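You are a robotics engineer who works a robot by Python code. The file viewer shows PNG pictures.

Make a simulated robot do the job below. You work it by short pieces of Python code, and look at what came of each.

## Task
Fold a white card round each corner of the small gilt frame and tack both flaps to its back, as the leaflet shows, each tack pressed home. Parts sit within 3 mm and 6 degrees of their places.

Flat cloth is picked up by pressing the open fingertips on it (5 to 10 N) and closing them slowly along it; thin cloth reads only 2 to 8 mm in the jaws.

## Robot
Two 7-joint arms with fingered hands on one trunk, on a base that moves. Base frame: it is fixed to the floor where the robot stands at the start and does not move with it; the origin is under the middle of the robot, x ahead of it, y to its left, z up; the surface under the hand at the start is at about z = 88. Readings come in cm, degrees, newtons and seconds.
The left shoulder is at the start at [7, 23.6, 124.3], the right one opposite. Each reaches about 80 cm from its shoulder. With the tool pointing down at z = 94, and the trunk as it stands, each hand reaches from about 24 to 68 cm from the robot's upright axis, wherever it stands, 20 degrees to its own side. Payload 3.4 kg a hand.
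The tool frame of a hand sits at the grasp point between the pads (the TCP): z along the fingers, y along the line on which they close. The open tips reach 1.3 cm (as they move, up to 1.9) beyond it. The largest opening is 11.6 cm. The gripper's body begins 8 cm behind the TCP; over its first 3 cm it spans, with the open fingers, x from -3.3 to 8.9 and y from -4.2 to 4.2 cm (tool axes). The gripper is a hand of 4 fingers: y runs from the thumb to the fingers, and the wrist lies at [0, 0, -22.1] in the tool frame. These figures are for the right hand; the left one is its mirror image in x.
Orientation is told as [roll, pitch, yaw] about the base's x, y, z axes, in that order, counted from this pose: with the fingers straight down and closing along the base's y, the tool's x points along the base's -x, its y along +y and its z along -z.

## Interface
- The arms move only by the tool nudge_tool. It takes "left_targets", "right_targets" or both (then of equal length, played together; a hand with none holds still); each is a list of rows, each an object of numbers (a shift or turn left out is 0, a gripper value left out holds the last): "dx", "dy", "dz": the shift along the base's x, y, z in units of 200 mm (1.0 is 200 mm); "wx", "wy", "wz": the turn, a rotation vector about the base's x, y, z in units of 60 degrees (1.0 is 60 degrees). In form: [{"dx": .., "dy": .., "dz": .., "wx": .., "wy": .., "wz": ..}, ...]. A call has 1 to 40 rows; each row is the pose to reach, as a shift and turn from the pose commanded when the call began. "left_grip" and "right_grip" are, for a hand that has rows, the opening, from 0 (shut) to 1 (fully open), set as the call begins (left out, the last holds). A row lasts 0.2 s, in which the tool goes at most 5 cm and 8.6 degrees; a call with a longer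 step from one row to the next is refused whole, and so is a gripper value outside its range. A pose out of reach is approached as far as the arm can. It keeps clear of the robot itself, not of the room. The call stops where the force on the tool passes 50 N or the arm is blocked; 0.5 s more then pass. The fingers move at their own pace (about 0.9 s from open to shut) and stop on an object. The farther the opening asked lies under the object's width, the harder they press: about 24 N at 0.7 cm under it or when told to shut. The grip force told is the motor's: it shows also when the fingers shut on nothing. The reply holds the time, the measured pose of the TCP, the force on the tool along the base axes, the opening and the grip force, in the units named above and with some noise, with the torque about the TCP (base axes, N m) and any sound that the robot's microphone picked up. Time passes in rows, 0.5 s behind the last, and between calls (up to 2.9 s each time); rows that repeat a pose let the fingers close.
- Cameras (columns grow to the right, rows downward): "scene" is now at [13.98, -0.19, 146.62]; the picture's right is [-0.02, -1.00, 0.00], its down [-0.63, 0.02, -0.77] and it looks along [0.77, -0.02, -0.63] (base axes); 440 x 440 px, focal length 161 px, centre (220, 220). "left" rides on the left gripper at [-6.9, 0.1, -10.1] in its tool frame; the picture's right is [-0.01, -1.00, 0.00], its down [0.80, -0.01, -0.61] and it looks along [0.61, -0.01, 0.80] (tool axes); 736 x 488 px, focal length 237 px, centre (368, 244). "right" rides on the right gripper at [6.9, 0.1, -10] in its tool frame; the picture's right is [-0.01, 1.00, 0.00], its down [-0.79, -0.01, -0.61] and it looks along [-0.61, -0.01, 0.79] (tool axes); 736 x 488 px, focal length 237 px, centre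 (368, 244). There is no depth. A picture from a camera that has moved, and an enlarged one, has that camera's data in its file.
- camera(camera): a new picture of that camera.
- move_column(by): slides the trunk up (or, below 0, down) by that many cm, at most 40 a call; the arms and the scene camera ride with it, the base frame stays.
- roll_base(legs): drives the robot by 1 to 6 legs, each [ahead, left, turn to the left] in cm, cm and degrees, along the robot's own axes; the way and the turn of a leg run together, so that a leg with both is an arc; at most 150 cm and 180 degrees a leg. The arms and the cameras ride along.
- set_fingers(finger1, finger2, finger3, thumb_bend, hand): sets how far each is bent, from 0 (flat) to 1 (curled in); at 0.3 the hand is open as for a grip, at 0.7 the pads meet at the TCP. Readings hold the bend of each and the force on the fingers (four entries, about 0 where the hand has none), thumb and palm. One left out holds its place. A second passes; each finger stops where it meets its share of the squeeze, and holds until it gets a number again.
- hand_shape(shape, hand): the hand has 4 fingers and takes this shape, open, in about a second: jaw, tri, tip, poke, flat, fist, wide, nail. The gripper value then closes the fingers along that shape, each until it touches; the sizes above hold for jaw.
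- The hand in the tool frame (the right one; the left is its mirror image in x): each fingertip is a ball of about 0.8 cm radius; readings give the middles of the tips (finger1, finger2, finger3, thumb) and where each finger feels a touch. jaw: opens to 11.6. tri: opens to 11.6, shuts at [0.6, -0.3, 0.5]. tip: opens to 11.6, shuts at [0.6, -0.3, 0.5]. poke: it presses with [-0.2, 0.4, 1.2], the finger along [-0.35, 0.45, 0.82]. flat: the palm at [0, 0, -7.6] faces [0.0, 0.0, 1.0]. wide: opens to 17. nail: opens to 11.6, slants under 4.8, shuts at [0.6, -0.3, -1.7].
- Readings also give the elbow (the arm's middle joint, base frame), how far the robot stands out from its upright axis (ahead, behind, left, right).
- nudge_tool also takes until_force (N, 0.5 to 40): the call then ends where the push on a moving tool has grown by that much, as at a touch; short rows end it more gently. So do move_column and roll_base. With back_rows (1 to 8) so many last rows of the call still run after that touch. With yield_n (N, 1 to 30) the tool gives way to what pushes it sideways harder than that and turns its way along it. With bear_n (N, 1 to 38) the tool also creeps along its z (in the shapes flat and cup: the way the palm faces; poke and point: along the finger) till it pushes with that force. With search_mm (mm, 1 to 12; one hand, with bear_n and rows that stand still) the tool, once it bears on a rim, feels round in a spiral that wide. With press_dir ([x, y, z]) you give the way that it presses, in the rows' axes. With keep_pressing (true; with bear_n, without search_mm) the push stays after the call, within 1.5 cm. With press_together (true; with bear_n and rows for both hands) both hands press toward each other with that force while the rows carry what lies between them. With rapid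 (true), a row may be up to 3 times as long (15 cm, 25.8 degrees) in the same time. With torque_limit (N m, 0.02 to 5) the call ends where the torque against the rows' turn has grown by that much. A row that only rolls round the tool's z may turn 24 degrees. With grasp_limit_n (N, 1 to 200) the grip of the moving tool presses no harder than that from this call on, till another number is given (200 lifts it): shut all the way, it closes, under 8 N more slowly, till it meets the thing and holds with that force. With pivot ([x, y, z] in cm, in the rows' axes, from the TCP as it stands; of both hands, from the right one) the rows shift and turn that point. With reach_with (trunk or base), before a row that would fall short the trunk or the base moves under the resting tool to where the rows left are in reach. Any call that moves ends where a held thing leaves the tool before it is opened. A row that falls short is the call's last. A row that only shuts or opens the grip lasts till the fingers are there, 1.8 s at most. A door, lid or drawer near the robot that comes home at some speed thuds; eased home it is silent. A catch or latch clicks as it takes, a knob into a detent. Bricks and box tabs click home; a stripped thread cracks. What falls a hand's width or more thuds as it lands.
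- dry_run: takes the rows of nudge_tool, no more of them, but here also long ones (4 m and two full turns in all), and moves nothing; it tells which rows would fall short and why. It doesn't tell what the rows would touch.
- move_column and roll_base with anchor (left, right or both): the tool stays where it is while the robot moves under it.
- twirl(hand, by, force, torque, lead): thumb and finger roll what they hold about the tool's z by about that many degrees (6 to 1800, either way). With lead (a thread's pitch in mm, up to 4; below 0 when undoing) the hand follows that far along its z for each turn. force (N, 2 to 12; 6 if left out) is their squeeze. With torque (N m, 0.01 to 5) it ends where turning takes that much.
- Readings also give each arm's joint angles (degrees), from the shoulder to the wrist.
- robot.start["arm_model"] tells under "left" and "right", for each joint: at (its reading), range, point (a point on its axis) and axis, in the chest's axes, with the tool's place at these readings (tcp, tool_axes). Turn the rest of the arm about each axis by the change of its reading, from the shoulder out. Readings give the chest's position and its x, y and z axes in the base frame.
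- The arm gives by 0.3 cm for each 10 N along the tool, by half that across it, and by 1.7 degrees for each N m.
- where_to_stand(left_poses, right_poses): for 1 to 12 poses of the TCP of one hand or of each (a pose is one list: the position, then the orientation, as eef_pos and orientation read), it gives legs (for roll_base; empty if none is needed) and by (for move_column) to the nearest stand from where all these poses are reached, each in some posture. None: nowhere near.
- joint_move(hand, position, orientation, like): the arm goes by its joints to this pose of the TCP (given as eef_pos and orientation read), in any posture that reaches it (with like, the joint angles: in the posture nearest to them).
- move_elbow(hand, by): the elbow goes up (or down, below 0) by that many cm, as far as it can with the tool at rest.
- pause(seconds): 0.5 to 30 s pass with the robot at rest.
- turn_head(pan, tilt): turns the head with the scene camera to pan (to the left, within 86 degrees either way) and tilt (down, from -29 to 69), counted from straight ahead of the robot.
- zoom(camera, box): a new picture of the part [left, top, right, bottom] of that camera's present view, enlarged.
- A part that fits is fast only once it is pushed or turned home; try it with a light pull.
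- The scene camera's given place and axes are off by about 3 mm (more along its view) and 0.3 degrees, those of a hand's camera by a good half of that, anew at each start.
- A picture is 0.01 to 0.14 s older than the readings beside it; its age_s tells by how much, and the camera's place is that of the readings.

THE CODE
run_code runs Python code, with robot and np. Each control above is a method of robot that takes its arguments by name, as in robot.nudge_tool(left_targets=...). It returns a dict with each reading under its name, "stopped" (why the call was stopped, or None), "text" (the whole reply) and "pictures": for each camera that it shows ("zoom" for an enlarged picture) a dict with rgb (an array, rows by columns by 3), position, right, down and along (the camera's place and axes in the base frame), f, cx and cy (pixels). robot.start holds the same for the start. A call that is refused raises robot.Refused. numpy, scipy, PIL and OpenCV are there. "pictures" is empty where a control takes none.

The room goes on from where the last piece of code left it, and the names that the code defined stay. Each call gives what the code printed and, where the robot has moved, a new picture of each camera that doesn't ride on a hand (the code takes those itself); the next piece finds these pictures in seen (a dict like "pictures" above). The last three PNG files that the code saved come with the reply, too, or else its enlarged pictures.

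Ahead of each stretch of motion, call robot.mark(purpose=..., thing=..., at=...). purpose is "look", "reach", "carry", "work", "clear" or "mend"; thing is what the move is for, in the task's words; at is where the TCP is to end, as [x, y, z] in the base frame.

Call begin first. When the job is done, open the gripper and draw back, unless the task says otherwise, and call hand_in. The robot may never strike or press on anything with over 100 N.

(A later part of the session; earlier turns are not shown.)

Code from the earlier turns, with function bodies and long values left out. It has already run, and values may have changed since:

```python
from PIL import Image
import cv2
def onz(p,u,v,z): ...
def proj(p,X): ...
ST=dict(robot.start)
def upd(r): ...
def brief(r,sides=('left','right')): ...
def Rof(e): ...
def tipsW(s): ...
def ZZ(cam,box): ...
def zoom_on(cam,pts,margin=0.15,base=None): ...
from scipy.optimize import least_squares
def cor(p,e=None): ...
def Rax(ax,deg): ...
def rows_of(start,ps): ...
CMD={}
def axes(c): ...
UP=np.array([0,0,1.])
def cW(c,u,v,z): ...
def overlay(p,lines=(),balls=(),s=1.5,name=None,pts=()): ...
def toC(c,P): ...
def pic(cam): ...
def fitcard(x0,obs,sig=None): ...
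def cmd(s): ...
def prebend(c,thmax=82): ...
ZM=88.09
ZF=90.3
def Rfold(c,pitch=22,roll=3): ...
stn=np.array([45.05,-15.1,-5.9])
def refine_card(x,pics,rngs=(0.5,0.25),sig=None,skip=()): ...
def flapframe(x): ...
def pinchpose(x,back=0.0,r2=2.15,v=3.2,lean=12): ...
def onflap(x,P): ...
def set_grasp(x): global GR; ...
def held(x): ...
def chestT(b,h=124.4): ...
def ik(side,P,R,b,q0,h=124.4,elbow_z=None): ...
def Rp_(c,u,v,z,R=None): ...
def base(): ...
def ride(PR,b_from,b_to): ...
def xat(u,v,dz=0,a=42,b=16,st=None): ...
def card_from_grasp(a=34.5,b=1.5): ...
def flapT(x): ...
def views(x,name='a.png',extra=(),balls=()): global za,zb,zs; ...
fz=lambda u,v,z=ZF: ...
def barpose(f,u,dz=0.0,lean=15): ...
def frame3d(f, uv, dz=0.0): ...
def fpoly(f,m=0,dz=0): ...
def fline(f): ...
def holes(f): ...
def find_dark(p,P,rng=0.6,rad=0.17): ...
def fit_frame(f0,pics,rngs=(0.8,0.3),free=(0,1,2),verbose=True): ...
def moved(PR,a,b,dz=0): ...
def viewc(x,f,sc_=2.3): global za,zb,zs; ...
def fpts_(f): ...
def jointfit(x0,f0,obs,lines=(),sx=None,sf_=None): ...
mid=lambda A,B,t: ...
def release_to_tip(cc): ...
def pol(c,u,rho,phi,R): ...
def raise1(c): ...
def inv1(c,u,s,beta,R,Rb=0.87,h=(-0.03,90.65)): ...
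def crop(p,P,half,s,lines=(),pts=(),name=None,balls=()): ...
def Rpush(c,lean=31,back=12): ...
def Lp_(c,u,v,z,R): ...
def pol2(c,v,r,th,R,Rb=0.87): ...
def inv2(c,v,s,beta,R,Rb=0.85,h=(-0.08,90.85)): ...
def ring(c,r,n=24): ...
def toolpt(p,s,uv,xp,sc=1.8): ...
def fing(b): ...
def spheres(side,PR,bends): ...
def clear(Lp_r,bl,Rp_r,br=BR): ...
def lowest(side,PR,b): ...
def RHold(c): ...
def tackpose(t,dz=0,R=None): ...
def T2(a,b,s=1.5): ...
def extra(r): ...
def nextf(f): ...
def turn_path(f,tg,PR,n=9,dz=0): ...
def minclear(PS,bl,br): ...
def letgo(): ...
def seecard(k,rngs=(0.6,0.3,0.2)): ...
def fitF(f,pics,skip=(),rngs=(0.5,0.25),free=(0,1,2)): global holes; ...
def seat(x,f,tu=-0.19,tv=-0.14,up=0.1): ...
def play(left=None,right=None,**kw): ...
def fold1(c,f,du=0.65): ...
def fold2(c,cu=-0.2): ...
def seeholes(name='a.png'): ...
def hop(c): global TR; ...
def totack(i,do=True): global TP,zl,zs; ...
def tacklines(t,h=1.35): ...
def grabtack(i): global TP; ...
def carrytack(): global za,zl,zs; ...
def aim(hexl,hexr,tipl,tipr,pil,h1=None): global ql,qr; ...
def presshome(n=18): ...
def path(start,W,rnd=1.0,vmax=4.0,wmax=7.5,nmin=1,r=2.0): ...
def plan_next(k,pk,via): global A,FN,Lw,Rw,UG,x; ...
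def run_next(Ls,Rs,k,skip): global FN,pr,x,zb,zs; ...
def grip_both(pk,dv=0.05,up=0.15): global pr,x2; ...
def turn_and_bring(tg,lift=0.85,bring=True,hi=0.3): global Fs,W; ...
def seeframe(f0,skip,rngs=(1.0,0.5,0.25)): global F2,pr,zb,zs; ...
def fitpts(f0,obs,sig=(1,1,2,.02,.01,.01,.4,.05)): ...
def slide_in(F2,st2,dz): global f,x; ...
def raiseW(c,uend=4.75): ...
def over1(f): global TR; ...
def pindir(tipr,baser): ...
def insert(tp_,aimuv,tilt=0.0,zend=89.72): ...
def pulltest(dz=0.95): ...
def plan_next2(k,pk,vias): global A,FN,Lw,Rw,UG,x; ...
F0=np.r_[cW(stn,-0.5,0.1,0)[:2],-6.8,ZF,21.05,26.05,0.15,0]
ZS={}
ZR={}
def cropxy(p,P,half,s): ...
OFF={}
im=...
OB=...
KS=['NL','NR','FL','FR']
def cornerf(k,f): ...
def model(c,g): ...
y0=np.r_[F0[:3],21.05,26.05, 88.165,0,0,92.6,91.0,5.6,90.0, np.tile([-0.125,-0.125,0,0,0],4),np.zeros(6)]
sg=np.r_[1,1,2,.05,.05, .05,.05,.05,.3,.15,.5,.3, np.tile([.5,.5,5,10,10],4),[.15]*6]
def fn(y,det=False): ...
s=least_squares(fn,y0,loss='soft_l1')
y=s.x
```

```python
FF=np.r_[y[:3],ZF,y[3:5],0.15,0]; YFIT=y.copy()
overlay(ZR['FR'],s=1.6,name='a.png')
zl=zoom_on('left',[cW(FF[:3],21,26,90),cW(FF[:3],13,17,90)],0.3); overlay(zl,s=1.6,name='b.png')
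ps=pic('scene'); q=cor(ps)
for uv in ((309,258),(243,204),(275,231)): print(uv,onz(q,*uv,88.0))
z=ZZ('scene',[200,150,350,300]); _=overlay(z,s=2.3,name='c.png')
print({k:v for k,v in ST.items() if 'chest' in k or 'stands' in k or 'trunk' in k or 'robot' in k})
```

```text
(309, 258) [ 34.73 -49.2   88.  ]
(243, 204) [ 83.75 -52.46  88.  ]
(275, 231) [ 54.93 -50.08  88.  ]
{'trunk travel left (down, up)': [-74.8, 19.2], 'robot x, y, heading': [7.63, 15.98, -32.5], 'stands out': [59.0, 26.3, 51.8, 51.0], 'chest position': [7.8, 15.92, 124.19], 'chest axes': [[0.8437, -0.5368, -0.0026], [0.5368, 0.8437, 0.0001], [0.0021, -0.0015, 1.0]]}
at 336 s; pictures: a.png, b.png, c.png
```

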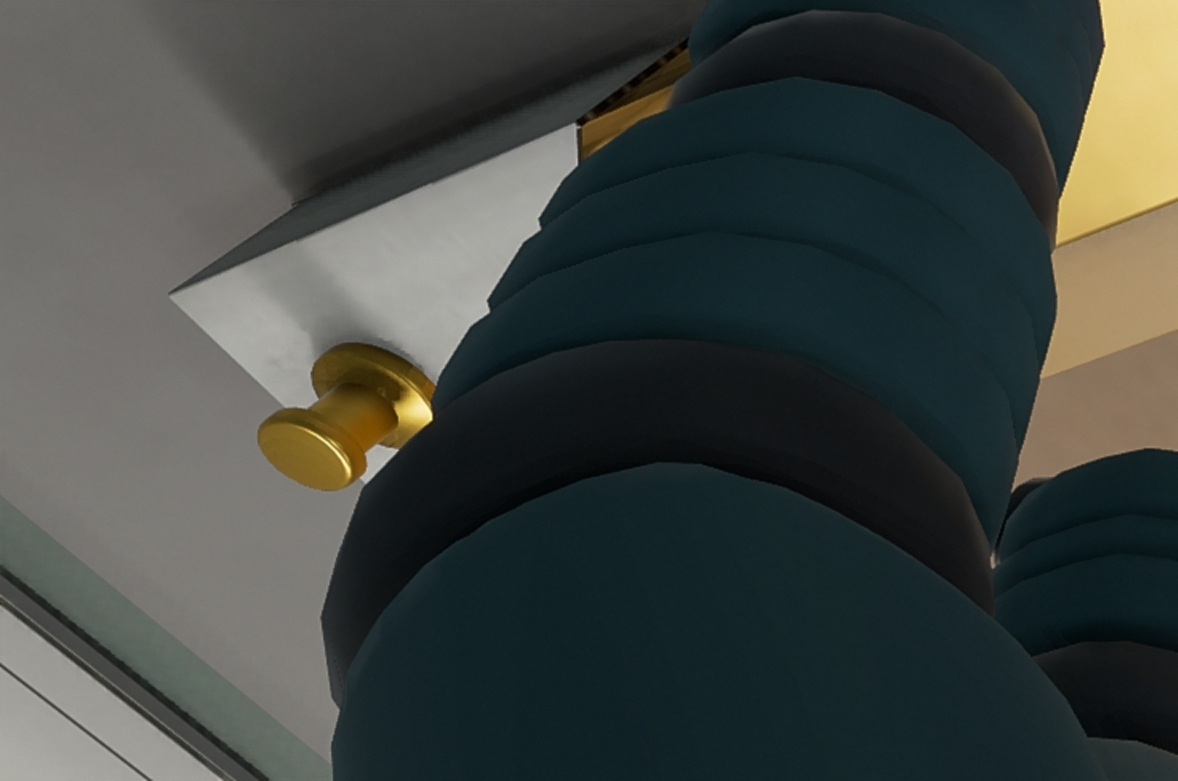

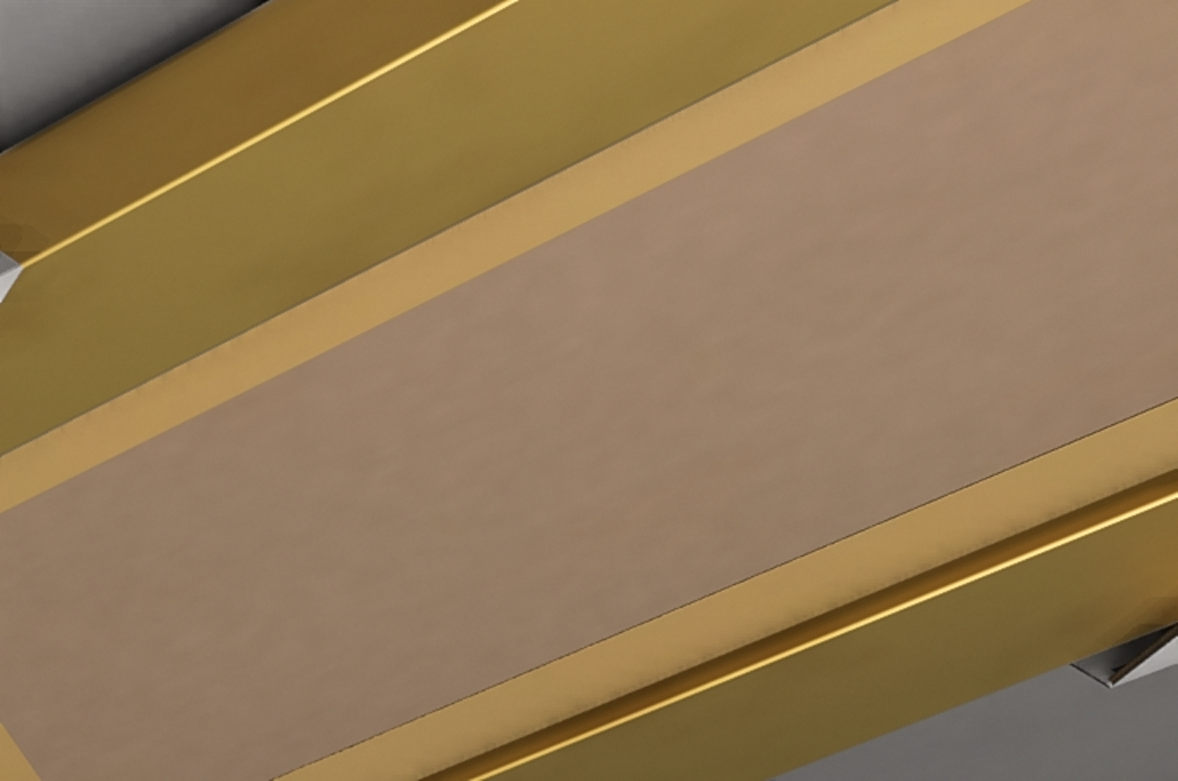

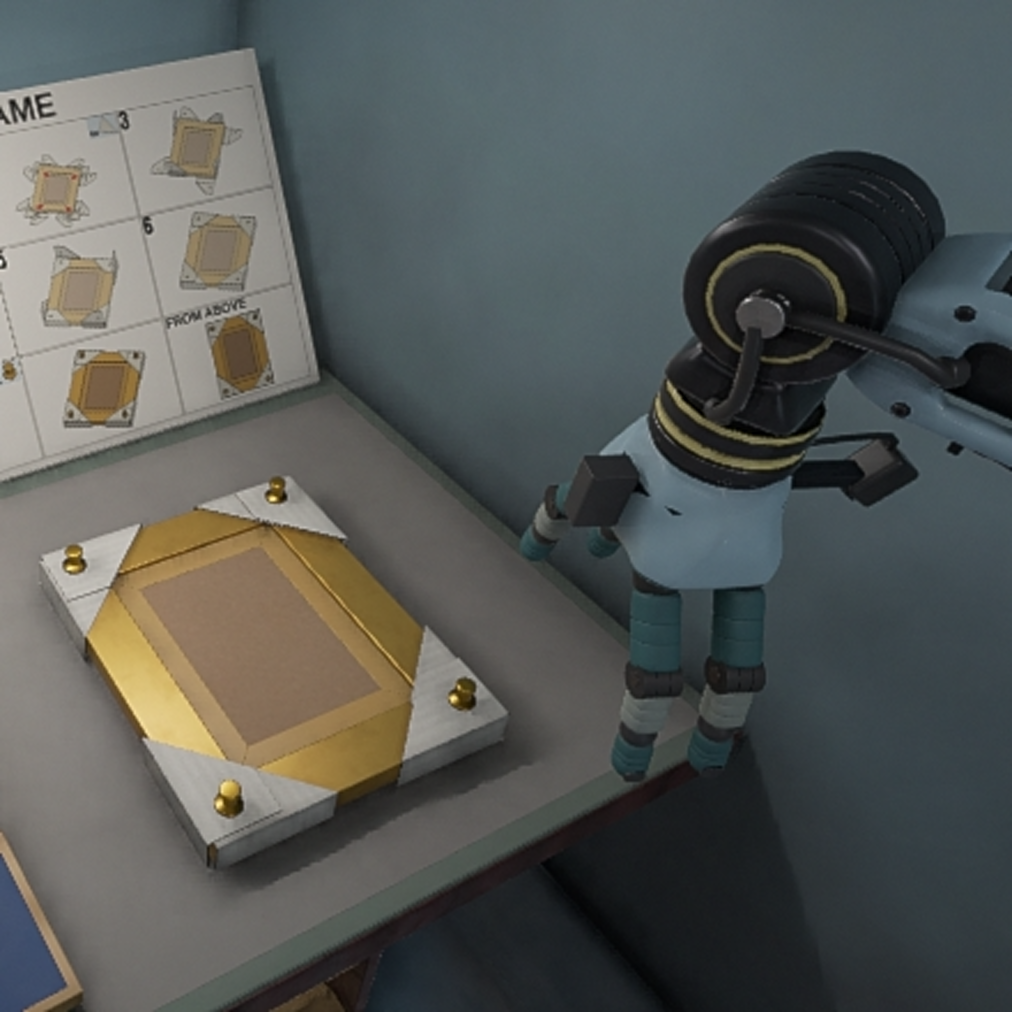

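```python
OB['FR'].append(('r',dict(wi2=(169,295),wo2=(577,124),O=(293,204),V=(689,40),head=(311,452),col=(374,395))))
def report():
    global y
    s=least_squares(fn,y0,loss='soft_l1'); y=s.x; fn(y,True)
    print('frame',y[:5],'g',y[5:12],'cams',y[32:])
    for i,k in enumerate(KS):
        c=y[12+5*i:17+5*i]; Q=model(c,y[5:12]); N=model([-0.125,-0.125,0,0,0],y[5:12])
        dv={n:np.round(np.array(Q[n])[:2]-np.array(N[n])[:2],2) for n in ('O','U','V')}
        print(k,'du,dv,yaw,wall leans',c,'off',dv,'base centre',np.linalg.norm(sum(dv.values())/3).round(2))
report(); FF=np.r_[y[:3],ZF,y[3:5],0.15,0]
eu,ev=axes(FF)
def sidepose(side,v,fl=0,lean=15,dz=0,pair=0):
    # pinch across the left or right bar; v: place of the near pair (pair=1) or of the middle (pair=0)
    sg_=1 if side=='right' else -1
    R=Rax(eu,fl)@Rax(ev,sg_*lean)@Rof([0,0,FF[2]])
    P=cW(FF[:3],FF[4]-1.75 if side=='right' else 1.75,v,90.04+dz)
    return P-R@np.array([1.9*pair,0,0.5]),R
p,R=sidepose('right',20,30,pair=1); print(R[:,2],p-22.1*R[:,2])
r0=cmd('right')
for v,fl,pair in ((8.2,0,0),(6,20,1),(6,30,1),(17.8,0,0),(20,20,1),(20,25,1),(20,30,1),(20,35,1),(20,40,1)):
    T=sidepose('right',v,fl,pair=pair); d=robot.dry_run(right_targets=rows_of(r0,[(T[0]+UP*5,T[1]),T])); print(v,fl,T[0],T[0]-22.1*T[1][:,2],d['text'][:300].replace('\n',' | '))
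T=sidepose('left',8.2); d=robot.dry_run(left_targets=rows_of(cmd('left'),[(T[0]+UP*5,T[1]),T])); print(T[0],T[0]-22.1*T[1][:,2],d['text'][:300])
```

```text
NL r O [-0.06  0.15]
FR r V [ 0.11 -0.15]
FR r col [ 0.1  -0.02]
frame [ 45.5  -14.69  -7.23  21.02  26.01] g [88.15 -0.07  0.07 92.39 90.95  5.43 90.04] cams [-0.05  0.02  0.11  0.04 -0.02  0.18]
NL du,dv,yaw,wall leans [-0.3  -0.05 -0.04  0.02 -2.89] off {'O': array([-0.18,  0.07]), 'U': array([-0.18,  0.07]), 'V': array([-0.17,  0.07])} base centre 0.19
NR du,dv,yaw,wall leans [-0.21 -0.42 -0.96  7.81  0.63] off {'O': array([-0.08, -0.29]), 'U': array([-0.09, -0.43]), 'V': array([ 0.06, -0.29])} base centre 0.34
FL du,dv,yaw,wall leans [-0.14 -0.15 -0.25  2.9   0.49] off {'O': array([-0.02, -0.03]), 'U': array([-0.02, -0.06]), 'V': array([ 0.02, -0.03])} base centre 0.04
FR du,dv,yaw,wall leans [-0.49 -0.18 -0.87  3.25  1.25] off {'O': array([-0.36, -0.05]), 'U': array([-0.37, -0.18]), 'V': array([-0.23, -0.05])} base centre 0.33
[ 0.51  0.2  -0.84] [ 52.98 -40.96 109.9 ]
8.2 0 [ 51.19 -34.97  90.52] [ 50.47 -40.64 111.87] right hand would fall short: row 1, 2 (row 1: the arm is stretched; short by 2.2 cm and 9.0 degrees; no clear posture reaches the last pose from here; it does with the base 10.0 cm ahead and 0.0 to the left; it does with the tool turned by [-4.0, -29.0, -8.0] degrees about the base axes; with reach_
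6 20 [ 50.62 -34.89  91.14] [ 42.65 -39.65 111.2 ] every row is in reach | right fingertips at the last pose, as now bent (base frame): [[49.3, -28.0, 91.5], [52.8, -28.4, 92.8], [52.4, -41.2, 89.7], [48.9, -40.8, 88.3]]
6 30 [ 50.4  -34.87  91.41] [ 39.09 -39.2  109.9 ] every row is in reach | right fingertips at the last pose, as now bent (base frame): [[49.0, -27.9, 91.4], [52.3, -28.3, 93.3], [52.4, -41.2, 90.5], [49.1, -40.8, 88.5]]
17.8 0 [ 60.72 -36.18  90.52] [ 60.   -41.85 111.87] right hand would fall short: row 1, 2 (row 1: the arm is stretched; short by 11.1 cm and 29.0 degrees; no clear posture reaches the last pose from here; it does with the base 20.0 cm ahead and 0.0 to the left; with reach_with the robot looks for a place from which the rows are in reach) | right finger
20 20 [ 64.5  -36.66  91.14] [ 56.54 -41.41 111.2 ] right hand would fall short: row 1, 2 (row 1: the arm is stretched; short by 10.6 cm and 25.0 degrees; no clear posture reaches the last pose from here; it does with the base 20.0 cm ahead and 0.0 to the left; with reach_with the robot looks for a place from which the rows are in reach) | right finger
20 25 [ 64.4  -36.64  91.28] [ 54.73 -41.18 110.63] right hand would fall short: row 1, 2 (row 1: the arm is stretched; short by 9.0 cm and 21.0 degrees; no clear posture reaches the last pose from here; it does with the base 10.0 cm ahead and 0.0 to the left and the trunk moved by -15.0; with reach_with the robot looks for a place from which the row
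20 30 [ 64.29 -36.63  91.41] [ 52.98 -40.96 109.9 ] right hand would fall short: row 1, 2 (row 1: the arm is stretched; short by 7.4 cm and 18.0 degrees; no clear posture reaches the last pose from here; it does with the base 10.0 cm ahead and 0.0 to the left; with reach_with the robot looks for a place from which the rows are in reach) | right fingert
20 35 [ 64.17 -36.61  91.53] [ 51.3  -40.75 109.01] right hand would fall short: row 1, 2 (row 1: the arm is stretched; short by 5.4 cm and 13.0 degrees; no clear posture reaches the last pose from here; it does with the base 10.0 cm ahead and 0.0 to the left; with reach_with the robot looks for a place from which the rows are in reach) | right fingert
20 40 [ 64.03 -36.6   91.63] [ 49.7  -40.54 107.98] right hand would fall short: row 1, 2 (row 1: the arm is stretched; short by 3.3 cm and 8.0 degrees; no clear posture reaches the last pose from here; it does with the base 10.0 cm ahead and 0.0 to the left; with reach_with the robot looks for a place from which the rows are in reach) | right fingerti
[ 53.43 -17.33  90.52] [ 54.15 -11.66 111.87] every row is in reach
left fingertips at the last pose, as now bent (base frame): [[56.3, -11.3, 88.3], [52.5, -10.8, 88.3], [51.0, -23.5, 91.7], [54.6, -23.9, 91.7]]
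at 336 s; pictures: scene
```

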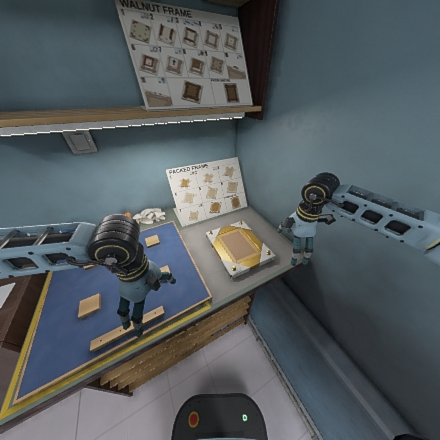

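```python
def sidepose(side,v,fl=0,lean=15,dz=0.05,pair=0,inw=1.62):
    eu,ev=axes(FF); sg_=1 if side=='right' else -1
    R=Rax(eu,fl)@Rax(ev,sg_*lean)@Rof([0,0,FF[2]])
    P=cW(FF[:3],FF[4]-inw if side=='right' else inw,v,90.04+dz)
    return P-R@np.array([1.9*pair,0,0.5]),R
CMD.clear(); l0=cmd('left'); r0=cmd('right')
TRt=sidepose('right',6.0,30,pair=1); TLt=sidepose('left',8.1)
up=lambda T,h:(T[0]+UP*h,T[1])
Rw=[(TRt[0]+UP*8-ev*1.5,mid(r0,TRt,0.9)[1]),up(TRt,2.8)]; Lw=[(TLt[0]+UP*8.5-eu*2,mid(l0,TLt,0.92)[1]),up(TLt,2.8)]
Rs=path(r0,Rw,2.0,4,7.8,1,1.5); Ls=path(l0,Lw,2.0,4,7.8,len(Rs),1.5); Rs=path(r0,Rw,2.0,4,7.8,len(Ls),1.5)
print(len(Ls),len(Rs),minclear({'left':Ls,'right':Rs},[.5]*4,[.5]*4))
TKS=np.array([cW(cornerf(k,y[:5]),1.9,1.9,91.9) for k in KS])
def tackclear(side,ps,b=.5): return [round(float((lambda S,ra,na:(np.linalg.norm(S[:,None]-TKS[None],axis=2)-ra[:,None]-1.0).min())(*spheres(side,w,[b]*4))),1) for w in ps]
print(tackclear('right',Rs+[TRt]),tackclear('left',Ls+[TLt]))
print('rightmost',min(float((lambda S,ra,na:(S[:,1]-ra).min())(*spheres('right',w,[.5]*4))) for w in Rs+[TRt]))
d=robot.dry_run(left_targets=rows_of(l0,Ls+[TLt]),right_targets=rows_of(r0,Rs+[TRt])); print(d['text'].split('\n')[0])
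if 'every row' in d['text'] and min(tackclear('right',Rs+[TRt])+tackclear('left',Ls+[TLt]))>0.5:
    robot.mark(purpose='mend',thing='white cards on the near corners',at=list(map(float,TRt[0])))
    r=play(Ls,Rs,left_grip=0.5,right_grip=0.5); print(toC(FF,tipsW('right')),toC(FF,tipsW('left')))
    overlay(pic('right'),fline(FF),s=1.6,name='a.png'); overlay(pic('left'),fline(FF),s=1.6,name='b.png'); _=overlay(zoom_on('scene',fpoly(FF),0.2),fline(FF),s=2.2,name='c.png')
```

```text
11 11 (np.float64(9.01), 'f3p', 'f2p')
[11.1, 10.3, 9.7, 9.1, 8.2, 7.4, 6.6, 5.9, 5.0, 3.7, 3.4, 2.1] [24.2, 20.9, 17.8, 14.8, 12.0, 9.6, 7.8, 6.7, 5.7, 4.3, 3.9, 3.5]
rightmost -44.50497049417187
every row is in reach
t 339.9 stopped None
  left [53.48, -17.23, 93.2] [-15.0, -0.1, -6.9] F [0.0, -0.2, -0.2] w 5.75 gf 0.1 ff [0.1, 0.0, 0.0, 0.1, 0.0, 0.1] elbow [49.59, 18.22, 121.08] q [84.2, 7.6, -99.8, 61.7, -87.5, 63.1, -10.6]
  right [50.24, -34.91, 94.27] [15.3, -29.9, -7.4] F [1.0, 0.7, -0.6] w 5.71 gf 0.1 ff [0.0, 0.0, 0.0, 0.0, 0.1, 0.1] elbow [9.17, -33.24, 118.21] q [72.0, 43.9, -81.9, 69.9, -81.7, 52.7, 78.9]
[]
[[15.72  5.39 93.8 ]
 [15.77  8.64 95.72]
 [22.96  9.65 94.02]
 [22.86  6.32 92.23]] [[-2.03 10.08 91.81]
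 [-1.89  6.42 91.76]
 [ 5.2   6.32 93.79]
 [ 5.19 10.02 93.76]]
at 340 s; pictures: scene, a.png, b.png, c.png
```

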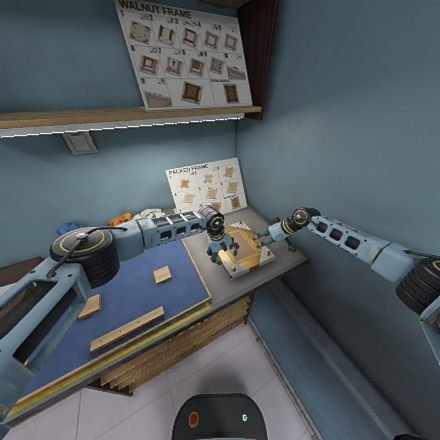

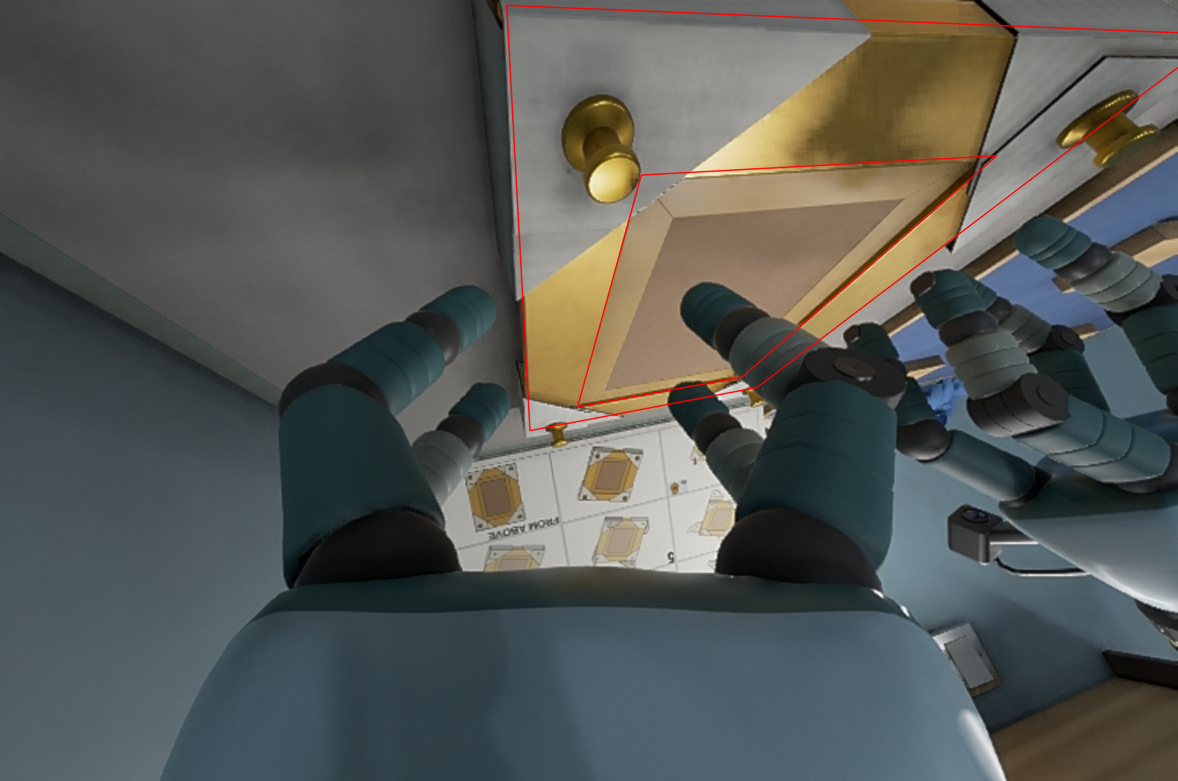

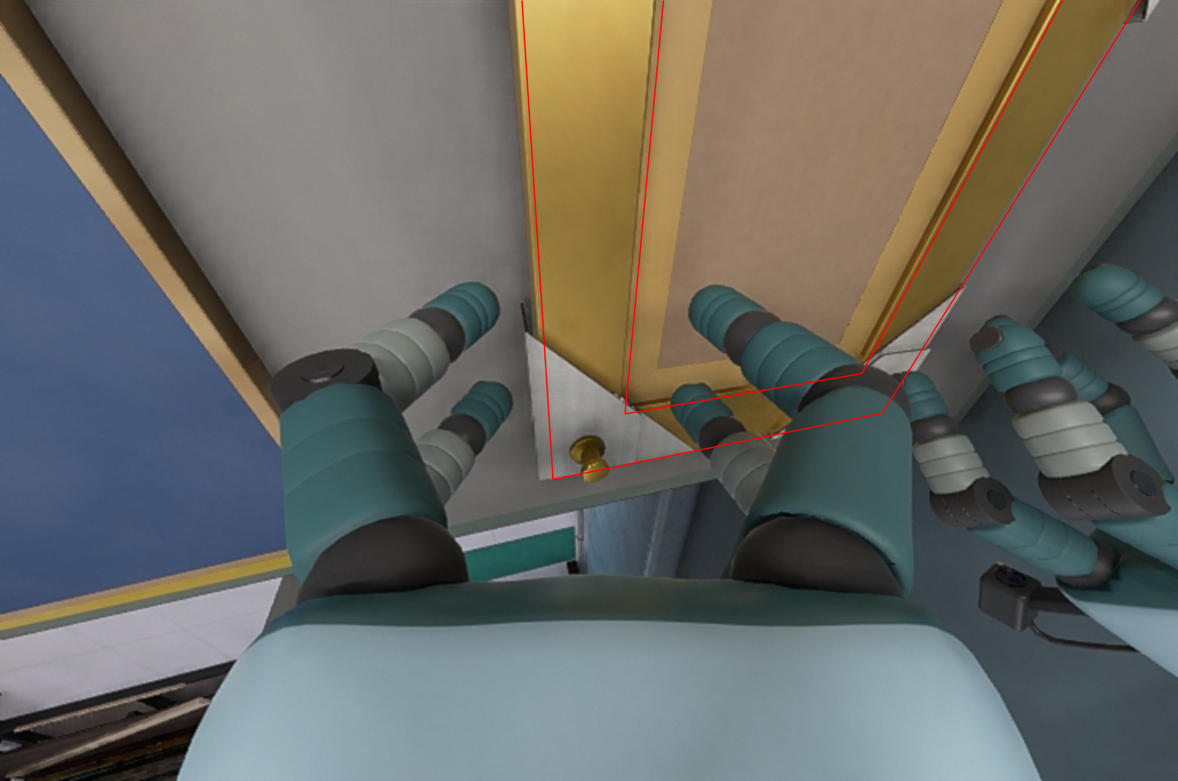

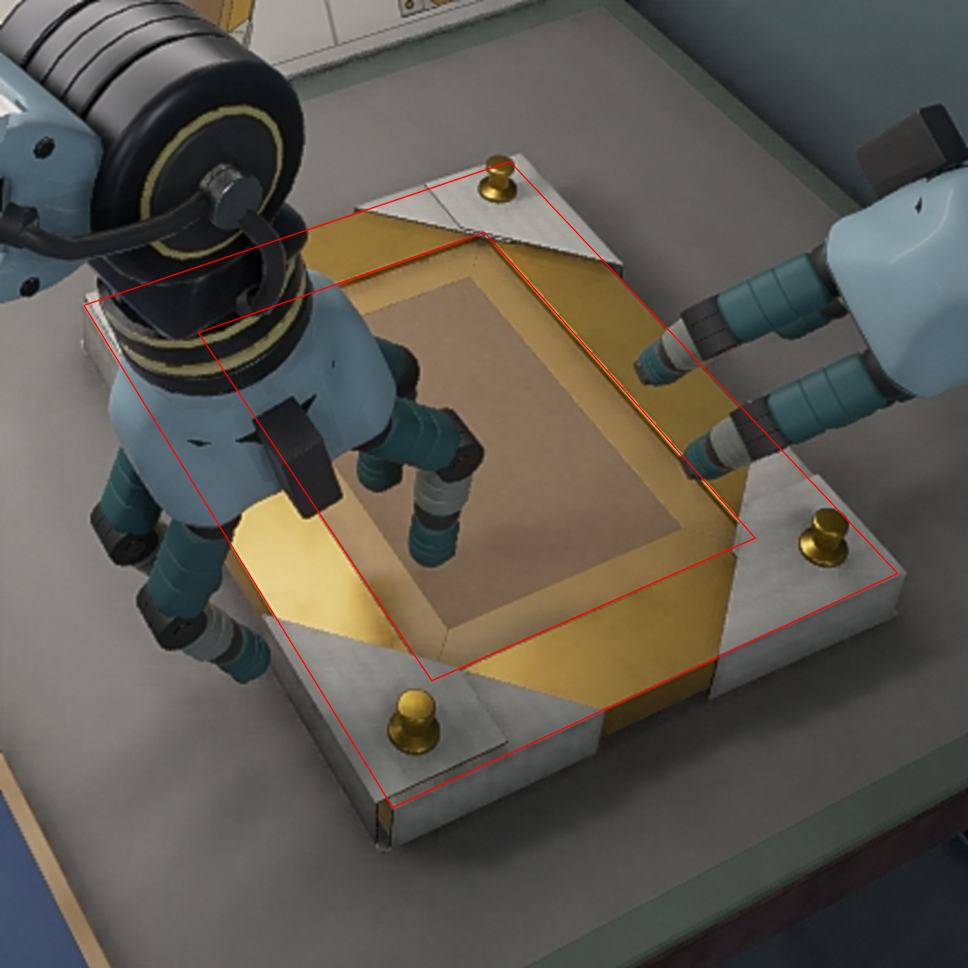

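```python
gb=zoom_on('right',[cW(FF[:3],21.3,8.3,88.2),cW(FF[:3],21.3,8.3,90.7),cW(FF[:3],21.3,26,90.7),cW(FF[:3],21.3,17,88.2)],0.3); overlay(gb,s=1.0,name='a.png')
CMD.clear(); l0=cmd('left'); r0=cmd('right')
TRt=sidepose('right',6.15,30,pair=1,dz=0.08); TLt=sidepose('left',8.1,inw=1.5,dz=0.08)
robot.mark(purpose='mend',thing='white cards on the near corners',at=list(map(float,TRt[0])))
r=play([mid(l0,TLt,t) for t in (.35,.7,.9,1)],[mid(r0,TRt,t) for t in (.35,.7,.9,1)])
print(toC(FF,tipsW('right')),toC(FF,tipsW('left')))
if not r['stopped'] and max(max(r['left_finger forces']),max(r['right_finger forces']))<3:
    r=upd(robot.nudge_tool(left_targets=[{}]*6,right_targets=[{}]*6,left_grip=0.0,right_grip=0.0,grasp_limit_n=10)); brief(r)
    print(toC(FF,tipsW('right')),toC(FF,tipsW('left')),r['right_touch'],r['left_touch'])
overlay(pic('right'),fline(FF),s=1.6,name='b.png'); _=overlay(pic('left'),fline(FF),s=1.6,name='c.png')
```

```text
t 342.1 stopped None
  left [53.44, -17.07, 90.74] [-14.9, 0.0, -7.3] F [-1.0, -0.4, -0.5] w 5.75 gf 0.1 ff [0.0, 0.0, 0.0, 0.0, 0.0, 0.0] elbow [49.09, 18.22, 119.91] q [81.7, 6.9, -100.8, 60.1, -88.5, 60.9, -11.8]
  right [50.57, -35.05, 91.52] [14.6, -30.1, -7.0] F [-0.6, 0.0, -0.1] w 5.71 gf 0.0 ff [0.1, 0.0, 0.0, 0.1, 0.1, 0.0] elbow [9.76, -32.53, 116.99] q [69.4, 41.6, -82.3, 66.4, -82.2, 49.9, 76.7]
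[]
[[15.82  5.73 91.  ]
 [15.85  8.98 92.93]
 [23.05  9.99 91.31]
 [22.98  6.68 89.51]] [[-2.17 10.04 89.36]
 [-2.06  6.38 89.31]
 [ 5.04  6.24 91.33]
 [ 5.05  9.94 91.29]]
t 348.2 stopped None
  left [53.5, -16.84, 90.83] [-15.0, 0.0, -7.2] F [0.8, 2.8, 2.7] w 2.88 gf 10.2 ff [7.7, 7.4, 8.2, 0.0, 7.9, 0.1] elbow [49.53, 17.97, 119.95] q [81.6, 6.9, -100.7, 59.9, -88.3, 60.9, -12.1]
  right [50.64, -34.98, 91.59] [15.1, -30.1, -7.3] F [1.0, 0.2, 4.1] w 2.5 gf 5.1 ff [6.4, 0.1, 0.1, 0.0, 3.3, 0.1] elbow [9.98, -32.37, 117.16] q [69.5, 41.5, -82.1, 66.1, -81.8, 50.2, 76.4]
[[17.25  5.91 90.86]
 [18.92  9.4  92.43]
 [20.05  9.6  92.04]
 [21.98  6.73 89.73]] [[-0.51 10.14 89.96]
 [-0.75  6.33 89.85]
 [ 3.25  6.34 91.01]
 [ 3.3   9.98 90.99]] [[2.22, 2.26, 1.05], None, None, [1.94, -2.16, 0.68]] [[-1.89, 1.3, 0.59], [1.92, 1.46, 0.56], [1.8, -2.17, 1.22], [-1.75, -2.13, 1.27]]
at 350 s; pictures: scene, a.png, b.png, c.png
```

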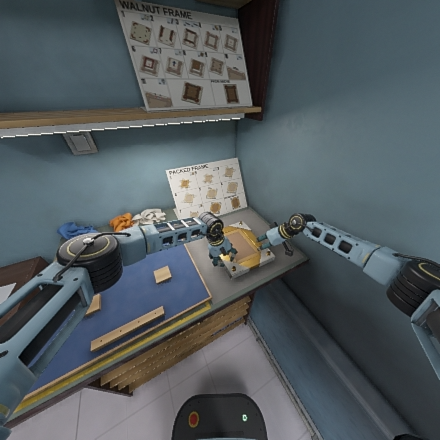

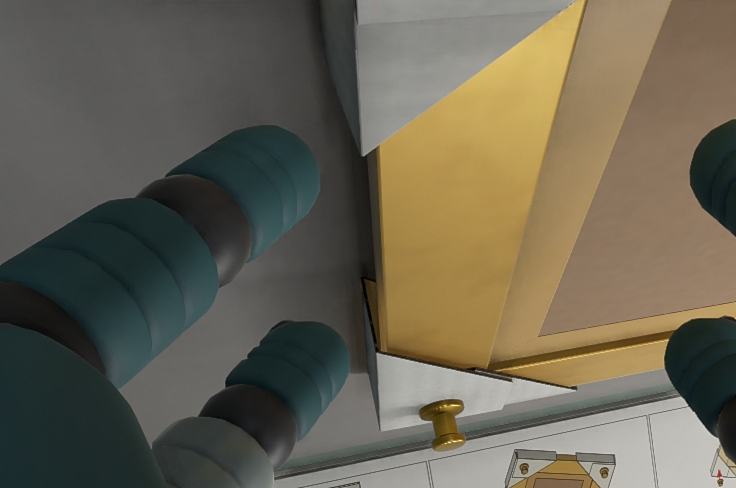

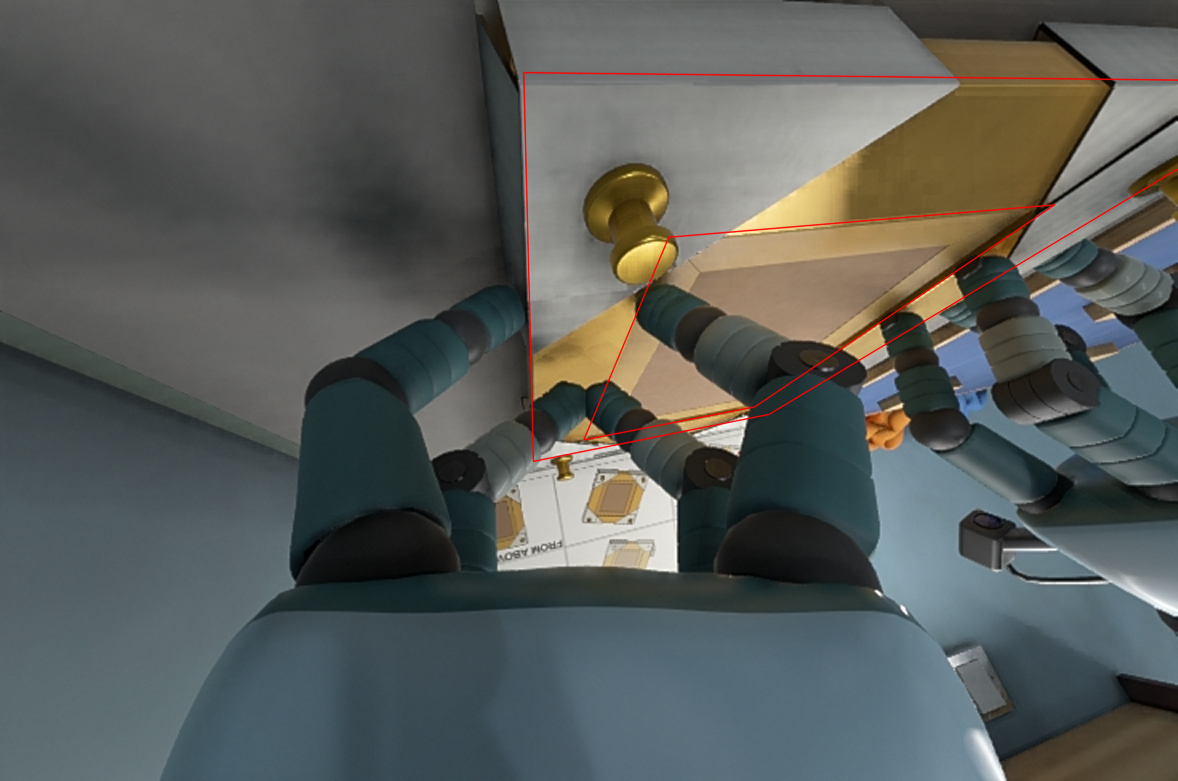

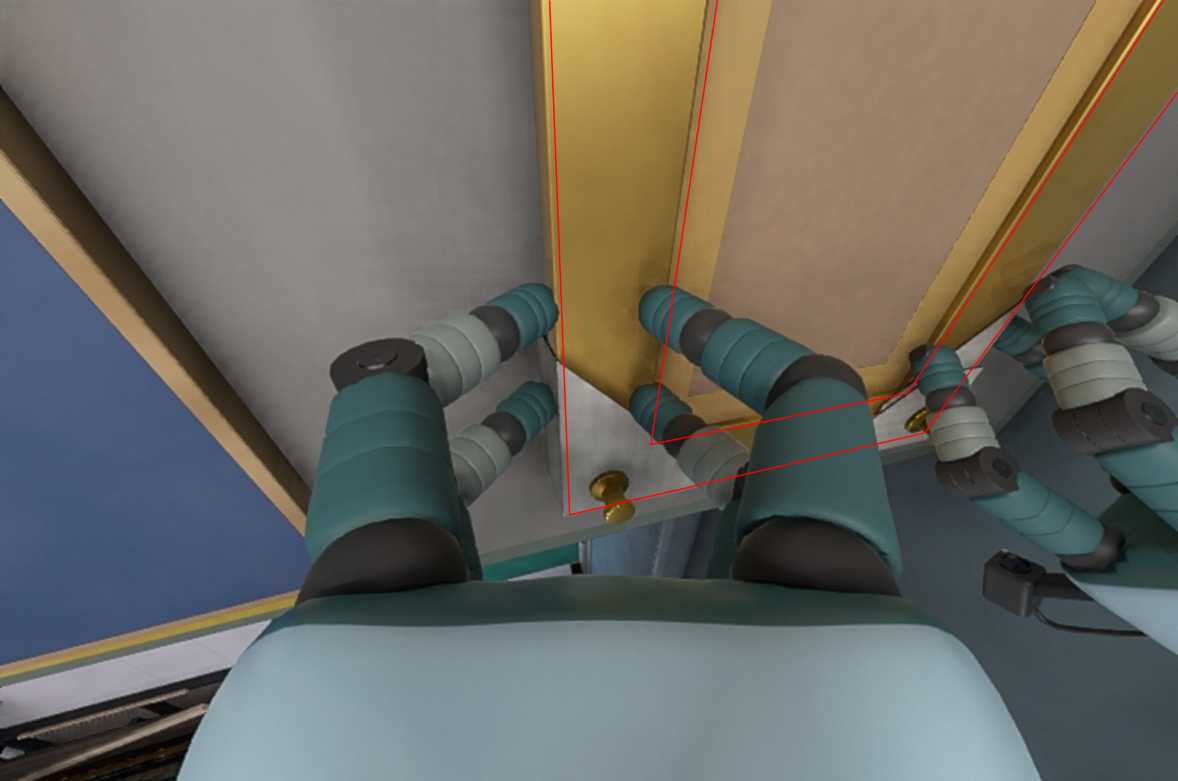

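```python
z1=zoom_on('right',[cW(FF[:3],22,-0.5,88),cW(FF[:3],19,-0.5,90.8),cW(FF[:3],22,9,88),cW(FF[:3],19,9,91)],0.1); overlay(z1,s=1.6,name='a.png')
z2=zoom_on('left',[cW(FF[:3],-1,10,88),cW(FF[:3],2,0,90.8)],0.2); overlay(z2,s=1.6,name='b.png')
_=overlay(zoom_on('scene',fpoly(FF)[:2],0.3),s=2.3,name='c.png')
```

```text
at 354 s; pictures: a.png, b.png, c.png
```

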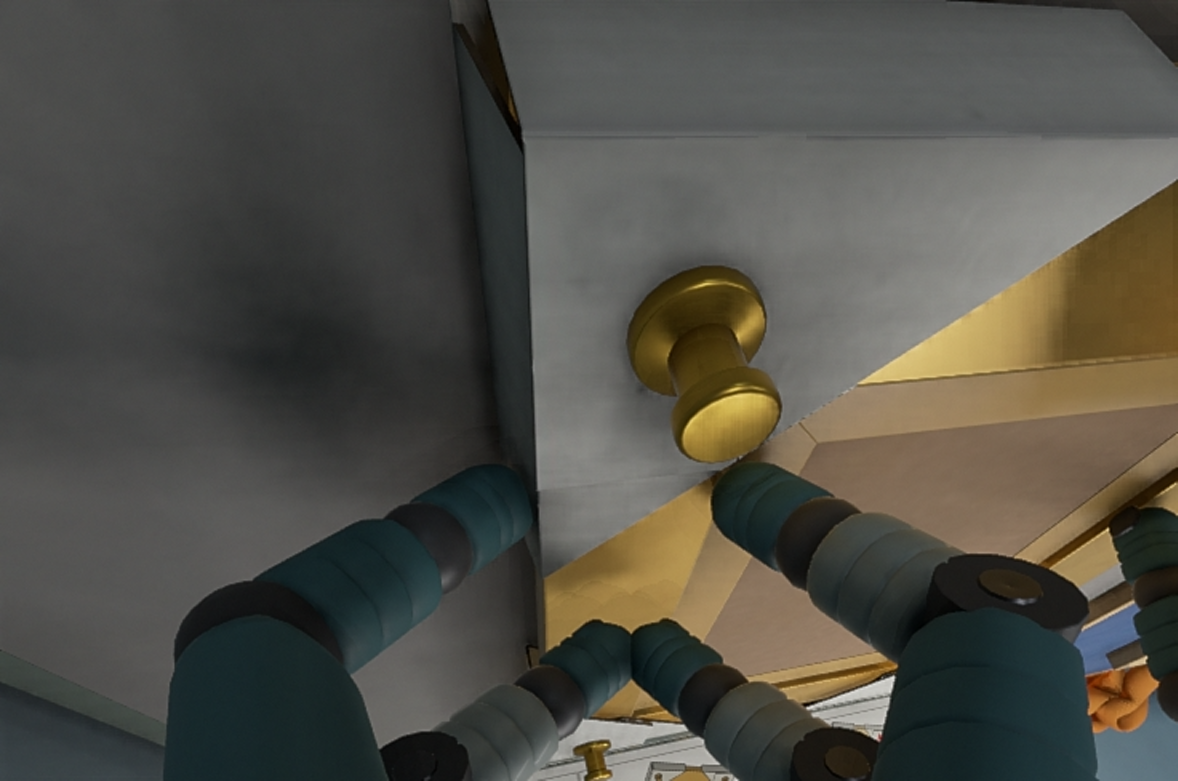

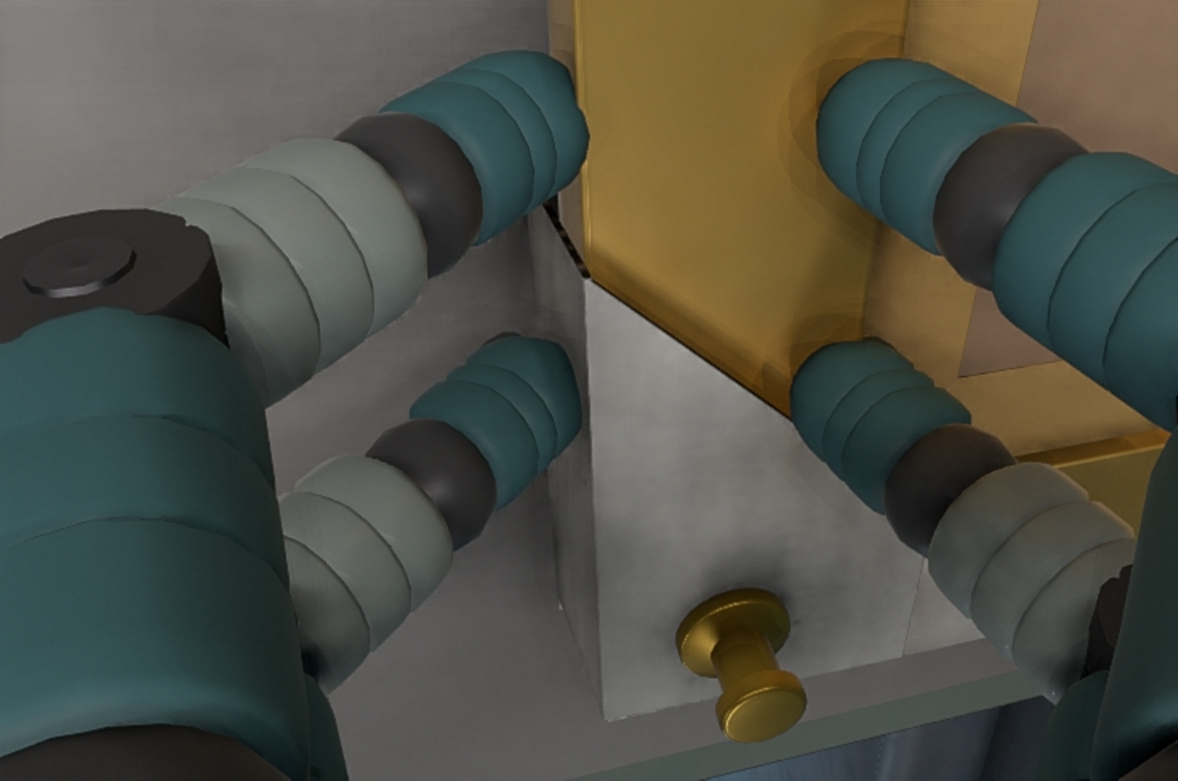

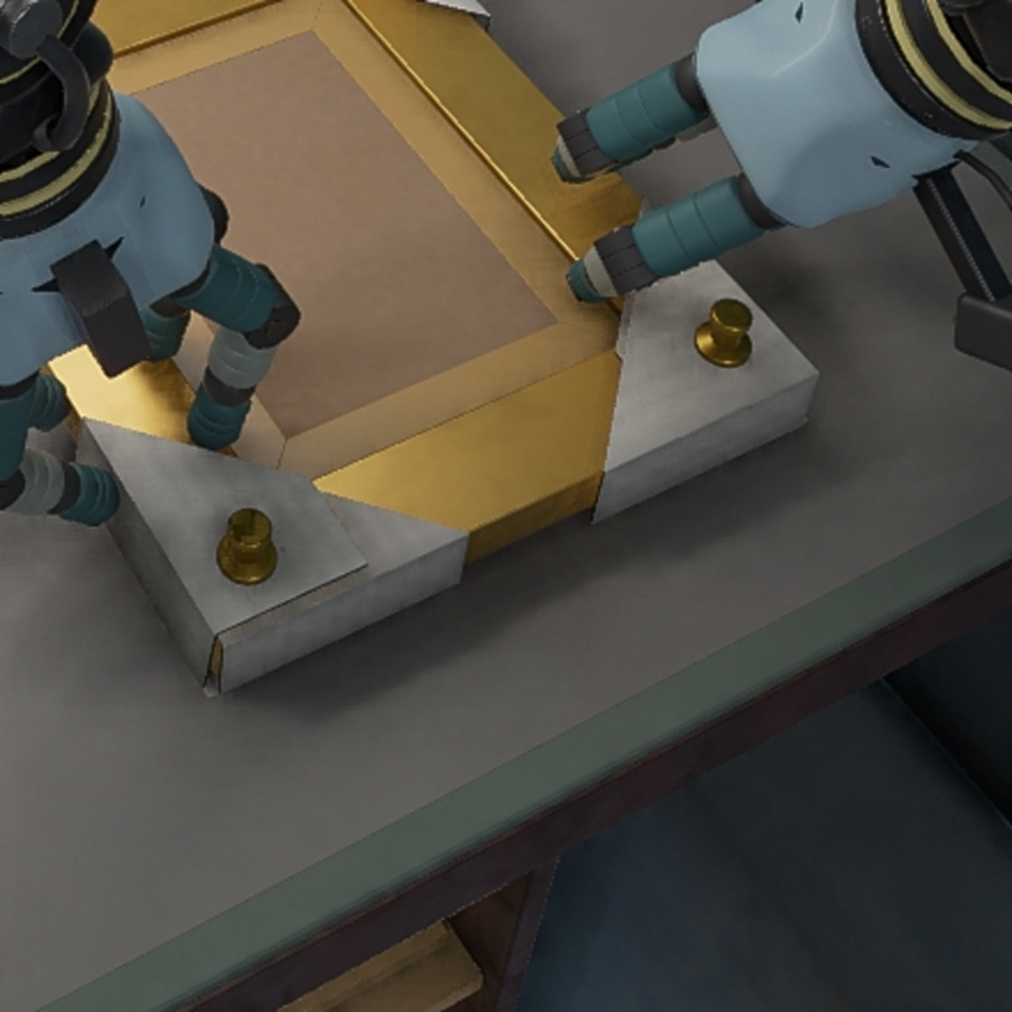

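```python
r0=cmd('right'); T=(r0[0]+UP*0.25,r0[1])
robot.mark(purpose='mend',thing='white card on the near right corner',at=list(map(float,T[0])))
r=play(right=[mid(r0,T,.5),T,T,T,T],right_grip=0.0,grasp_limit_n=24); brief(r,['left'])
print(toC(FF,tipsW('right')),toC(FF,tipsW('left')),r['right_touch'])
z1b=zoom_on('right',[cW(FF[:3],22,-0.5,88),cW(FF[:3],19,-0.5,90.8),cW(FF[:3],22,9,88),cW(FF[:3],19,9,91)],0.1); overlay(z1b,s=1.6,name='a.png')
_=overlay(zoom_on('scene',fpoly(FF)[:2],0.3),s=2.3,name='c.png')
```

```text
t 355.9 stopped None
  right [50.57, -34.95, 91.89] [14.7, -30.1, -7.0] F [-0.6, -2.7, 1.1] w 2.24 gf 5.3 ff [2.9, 0.0, 0.0, 0.0, 3.4, 0.1] elbow [10.01, -32.57, 116.92] q [69.7, 41.6, -82.2, 66.4, -82.1, 50.3, 76.7]
[]
t 355.9 stopped None
  left [53.5, -16.84, 90.83] [-14.9, 0.0, -7.1] F [0.2, 3.7, 2.0] w 2.81 gf 9.8 ff [9.2, 7.8, 8.9, 0.1, 7.9, 0.0] elbow [49.53, 17.97, 119.95] q [81.7, 7.0, -100.7, 60.1, -88.4, 60.9, -11.9]
[[17.66  5.86 91.07]
 [18.98  9.4  92.58]
 [20.02  9.53 92.34]
 [21.91  6.44 90.04]] [[-0.49 10.11 89.88]
 [-0.75  6.33 89.86]
 [ 3.25  6.35 91.  ]
 [ 3.29  9.99 90.98]] [[2.15, 1.55, 0.85], None, None, [1.86, -1.97, 0.76]]
at 358 s; pictures: scene, a.png, c.png
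```

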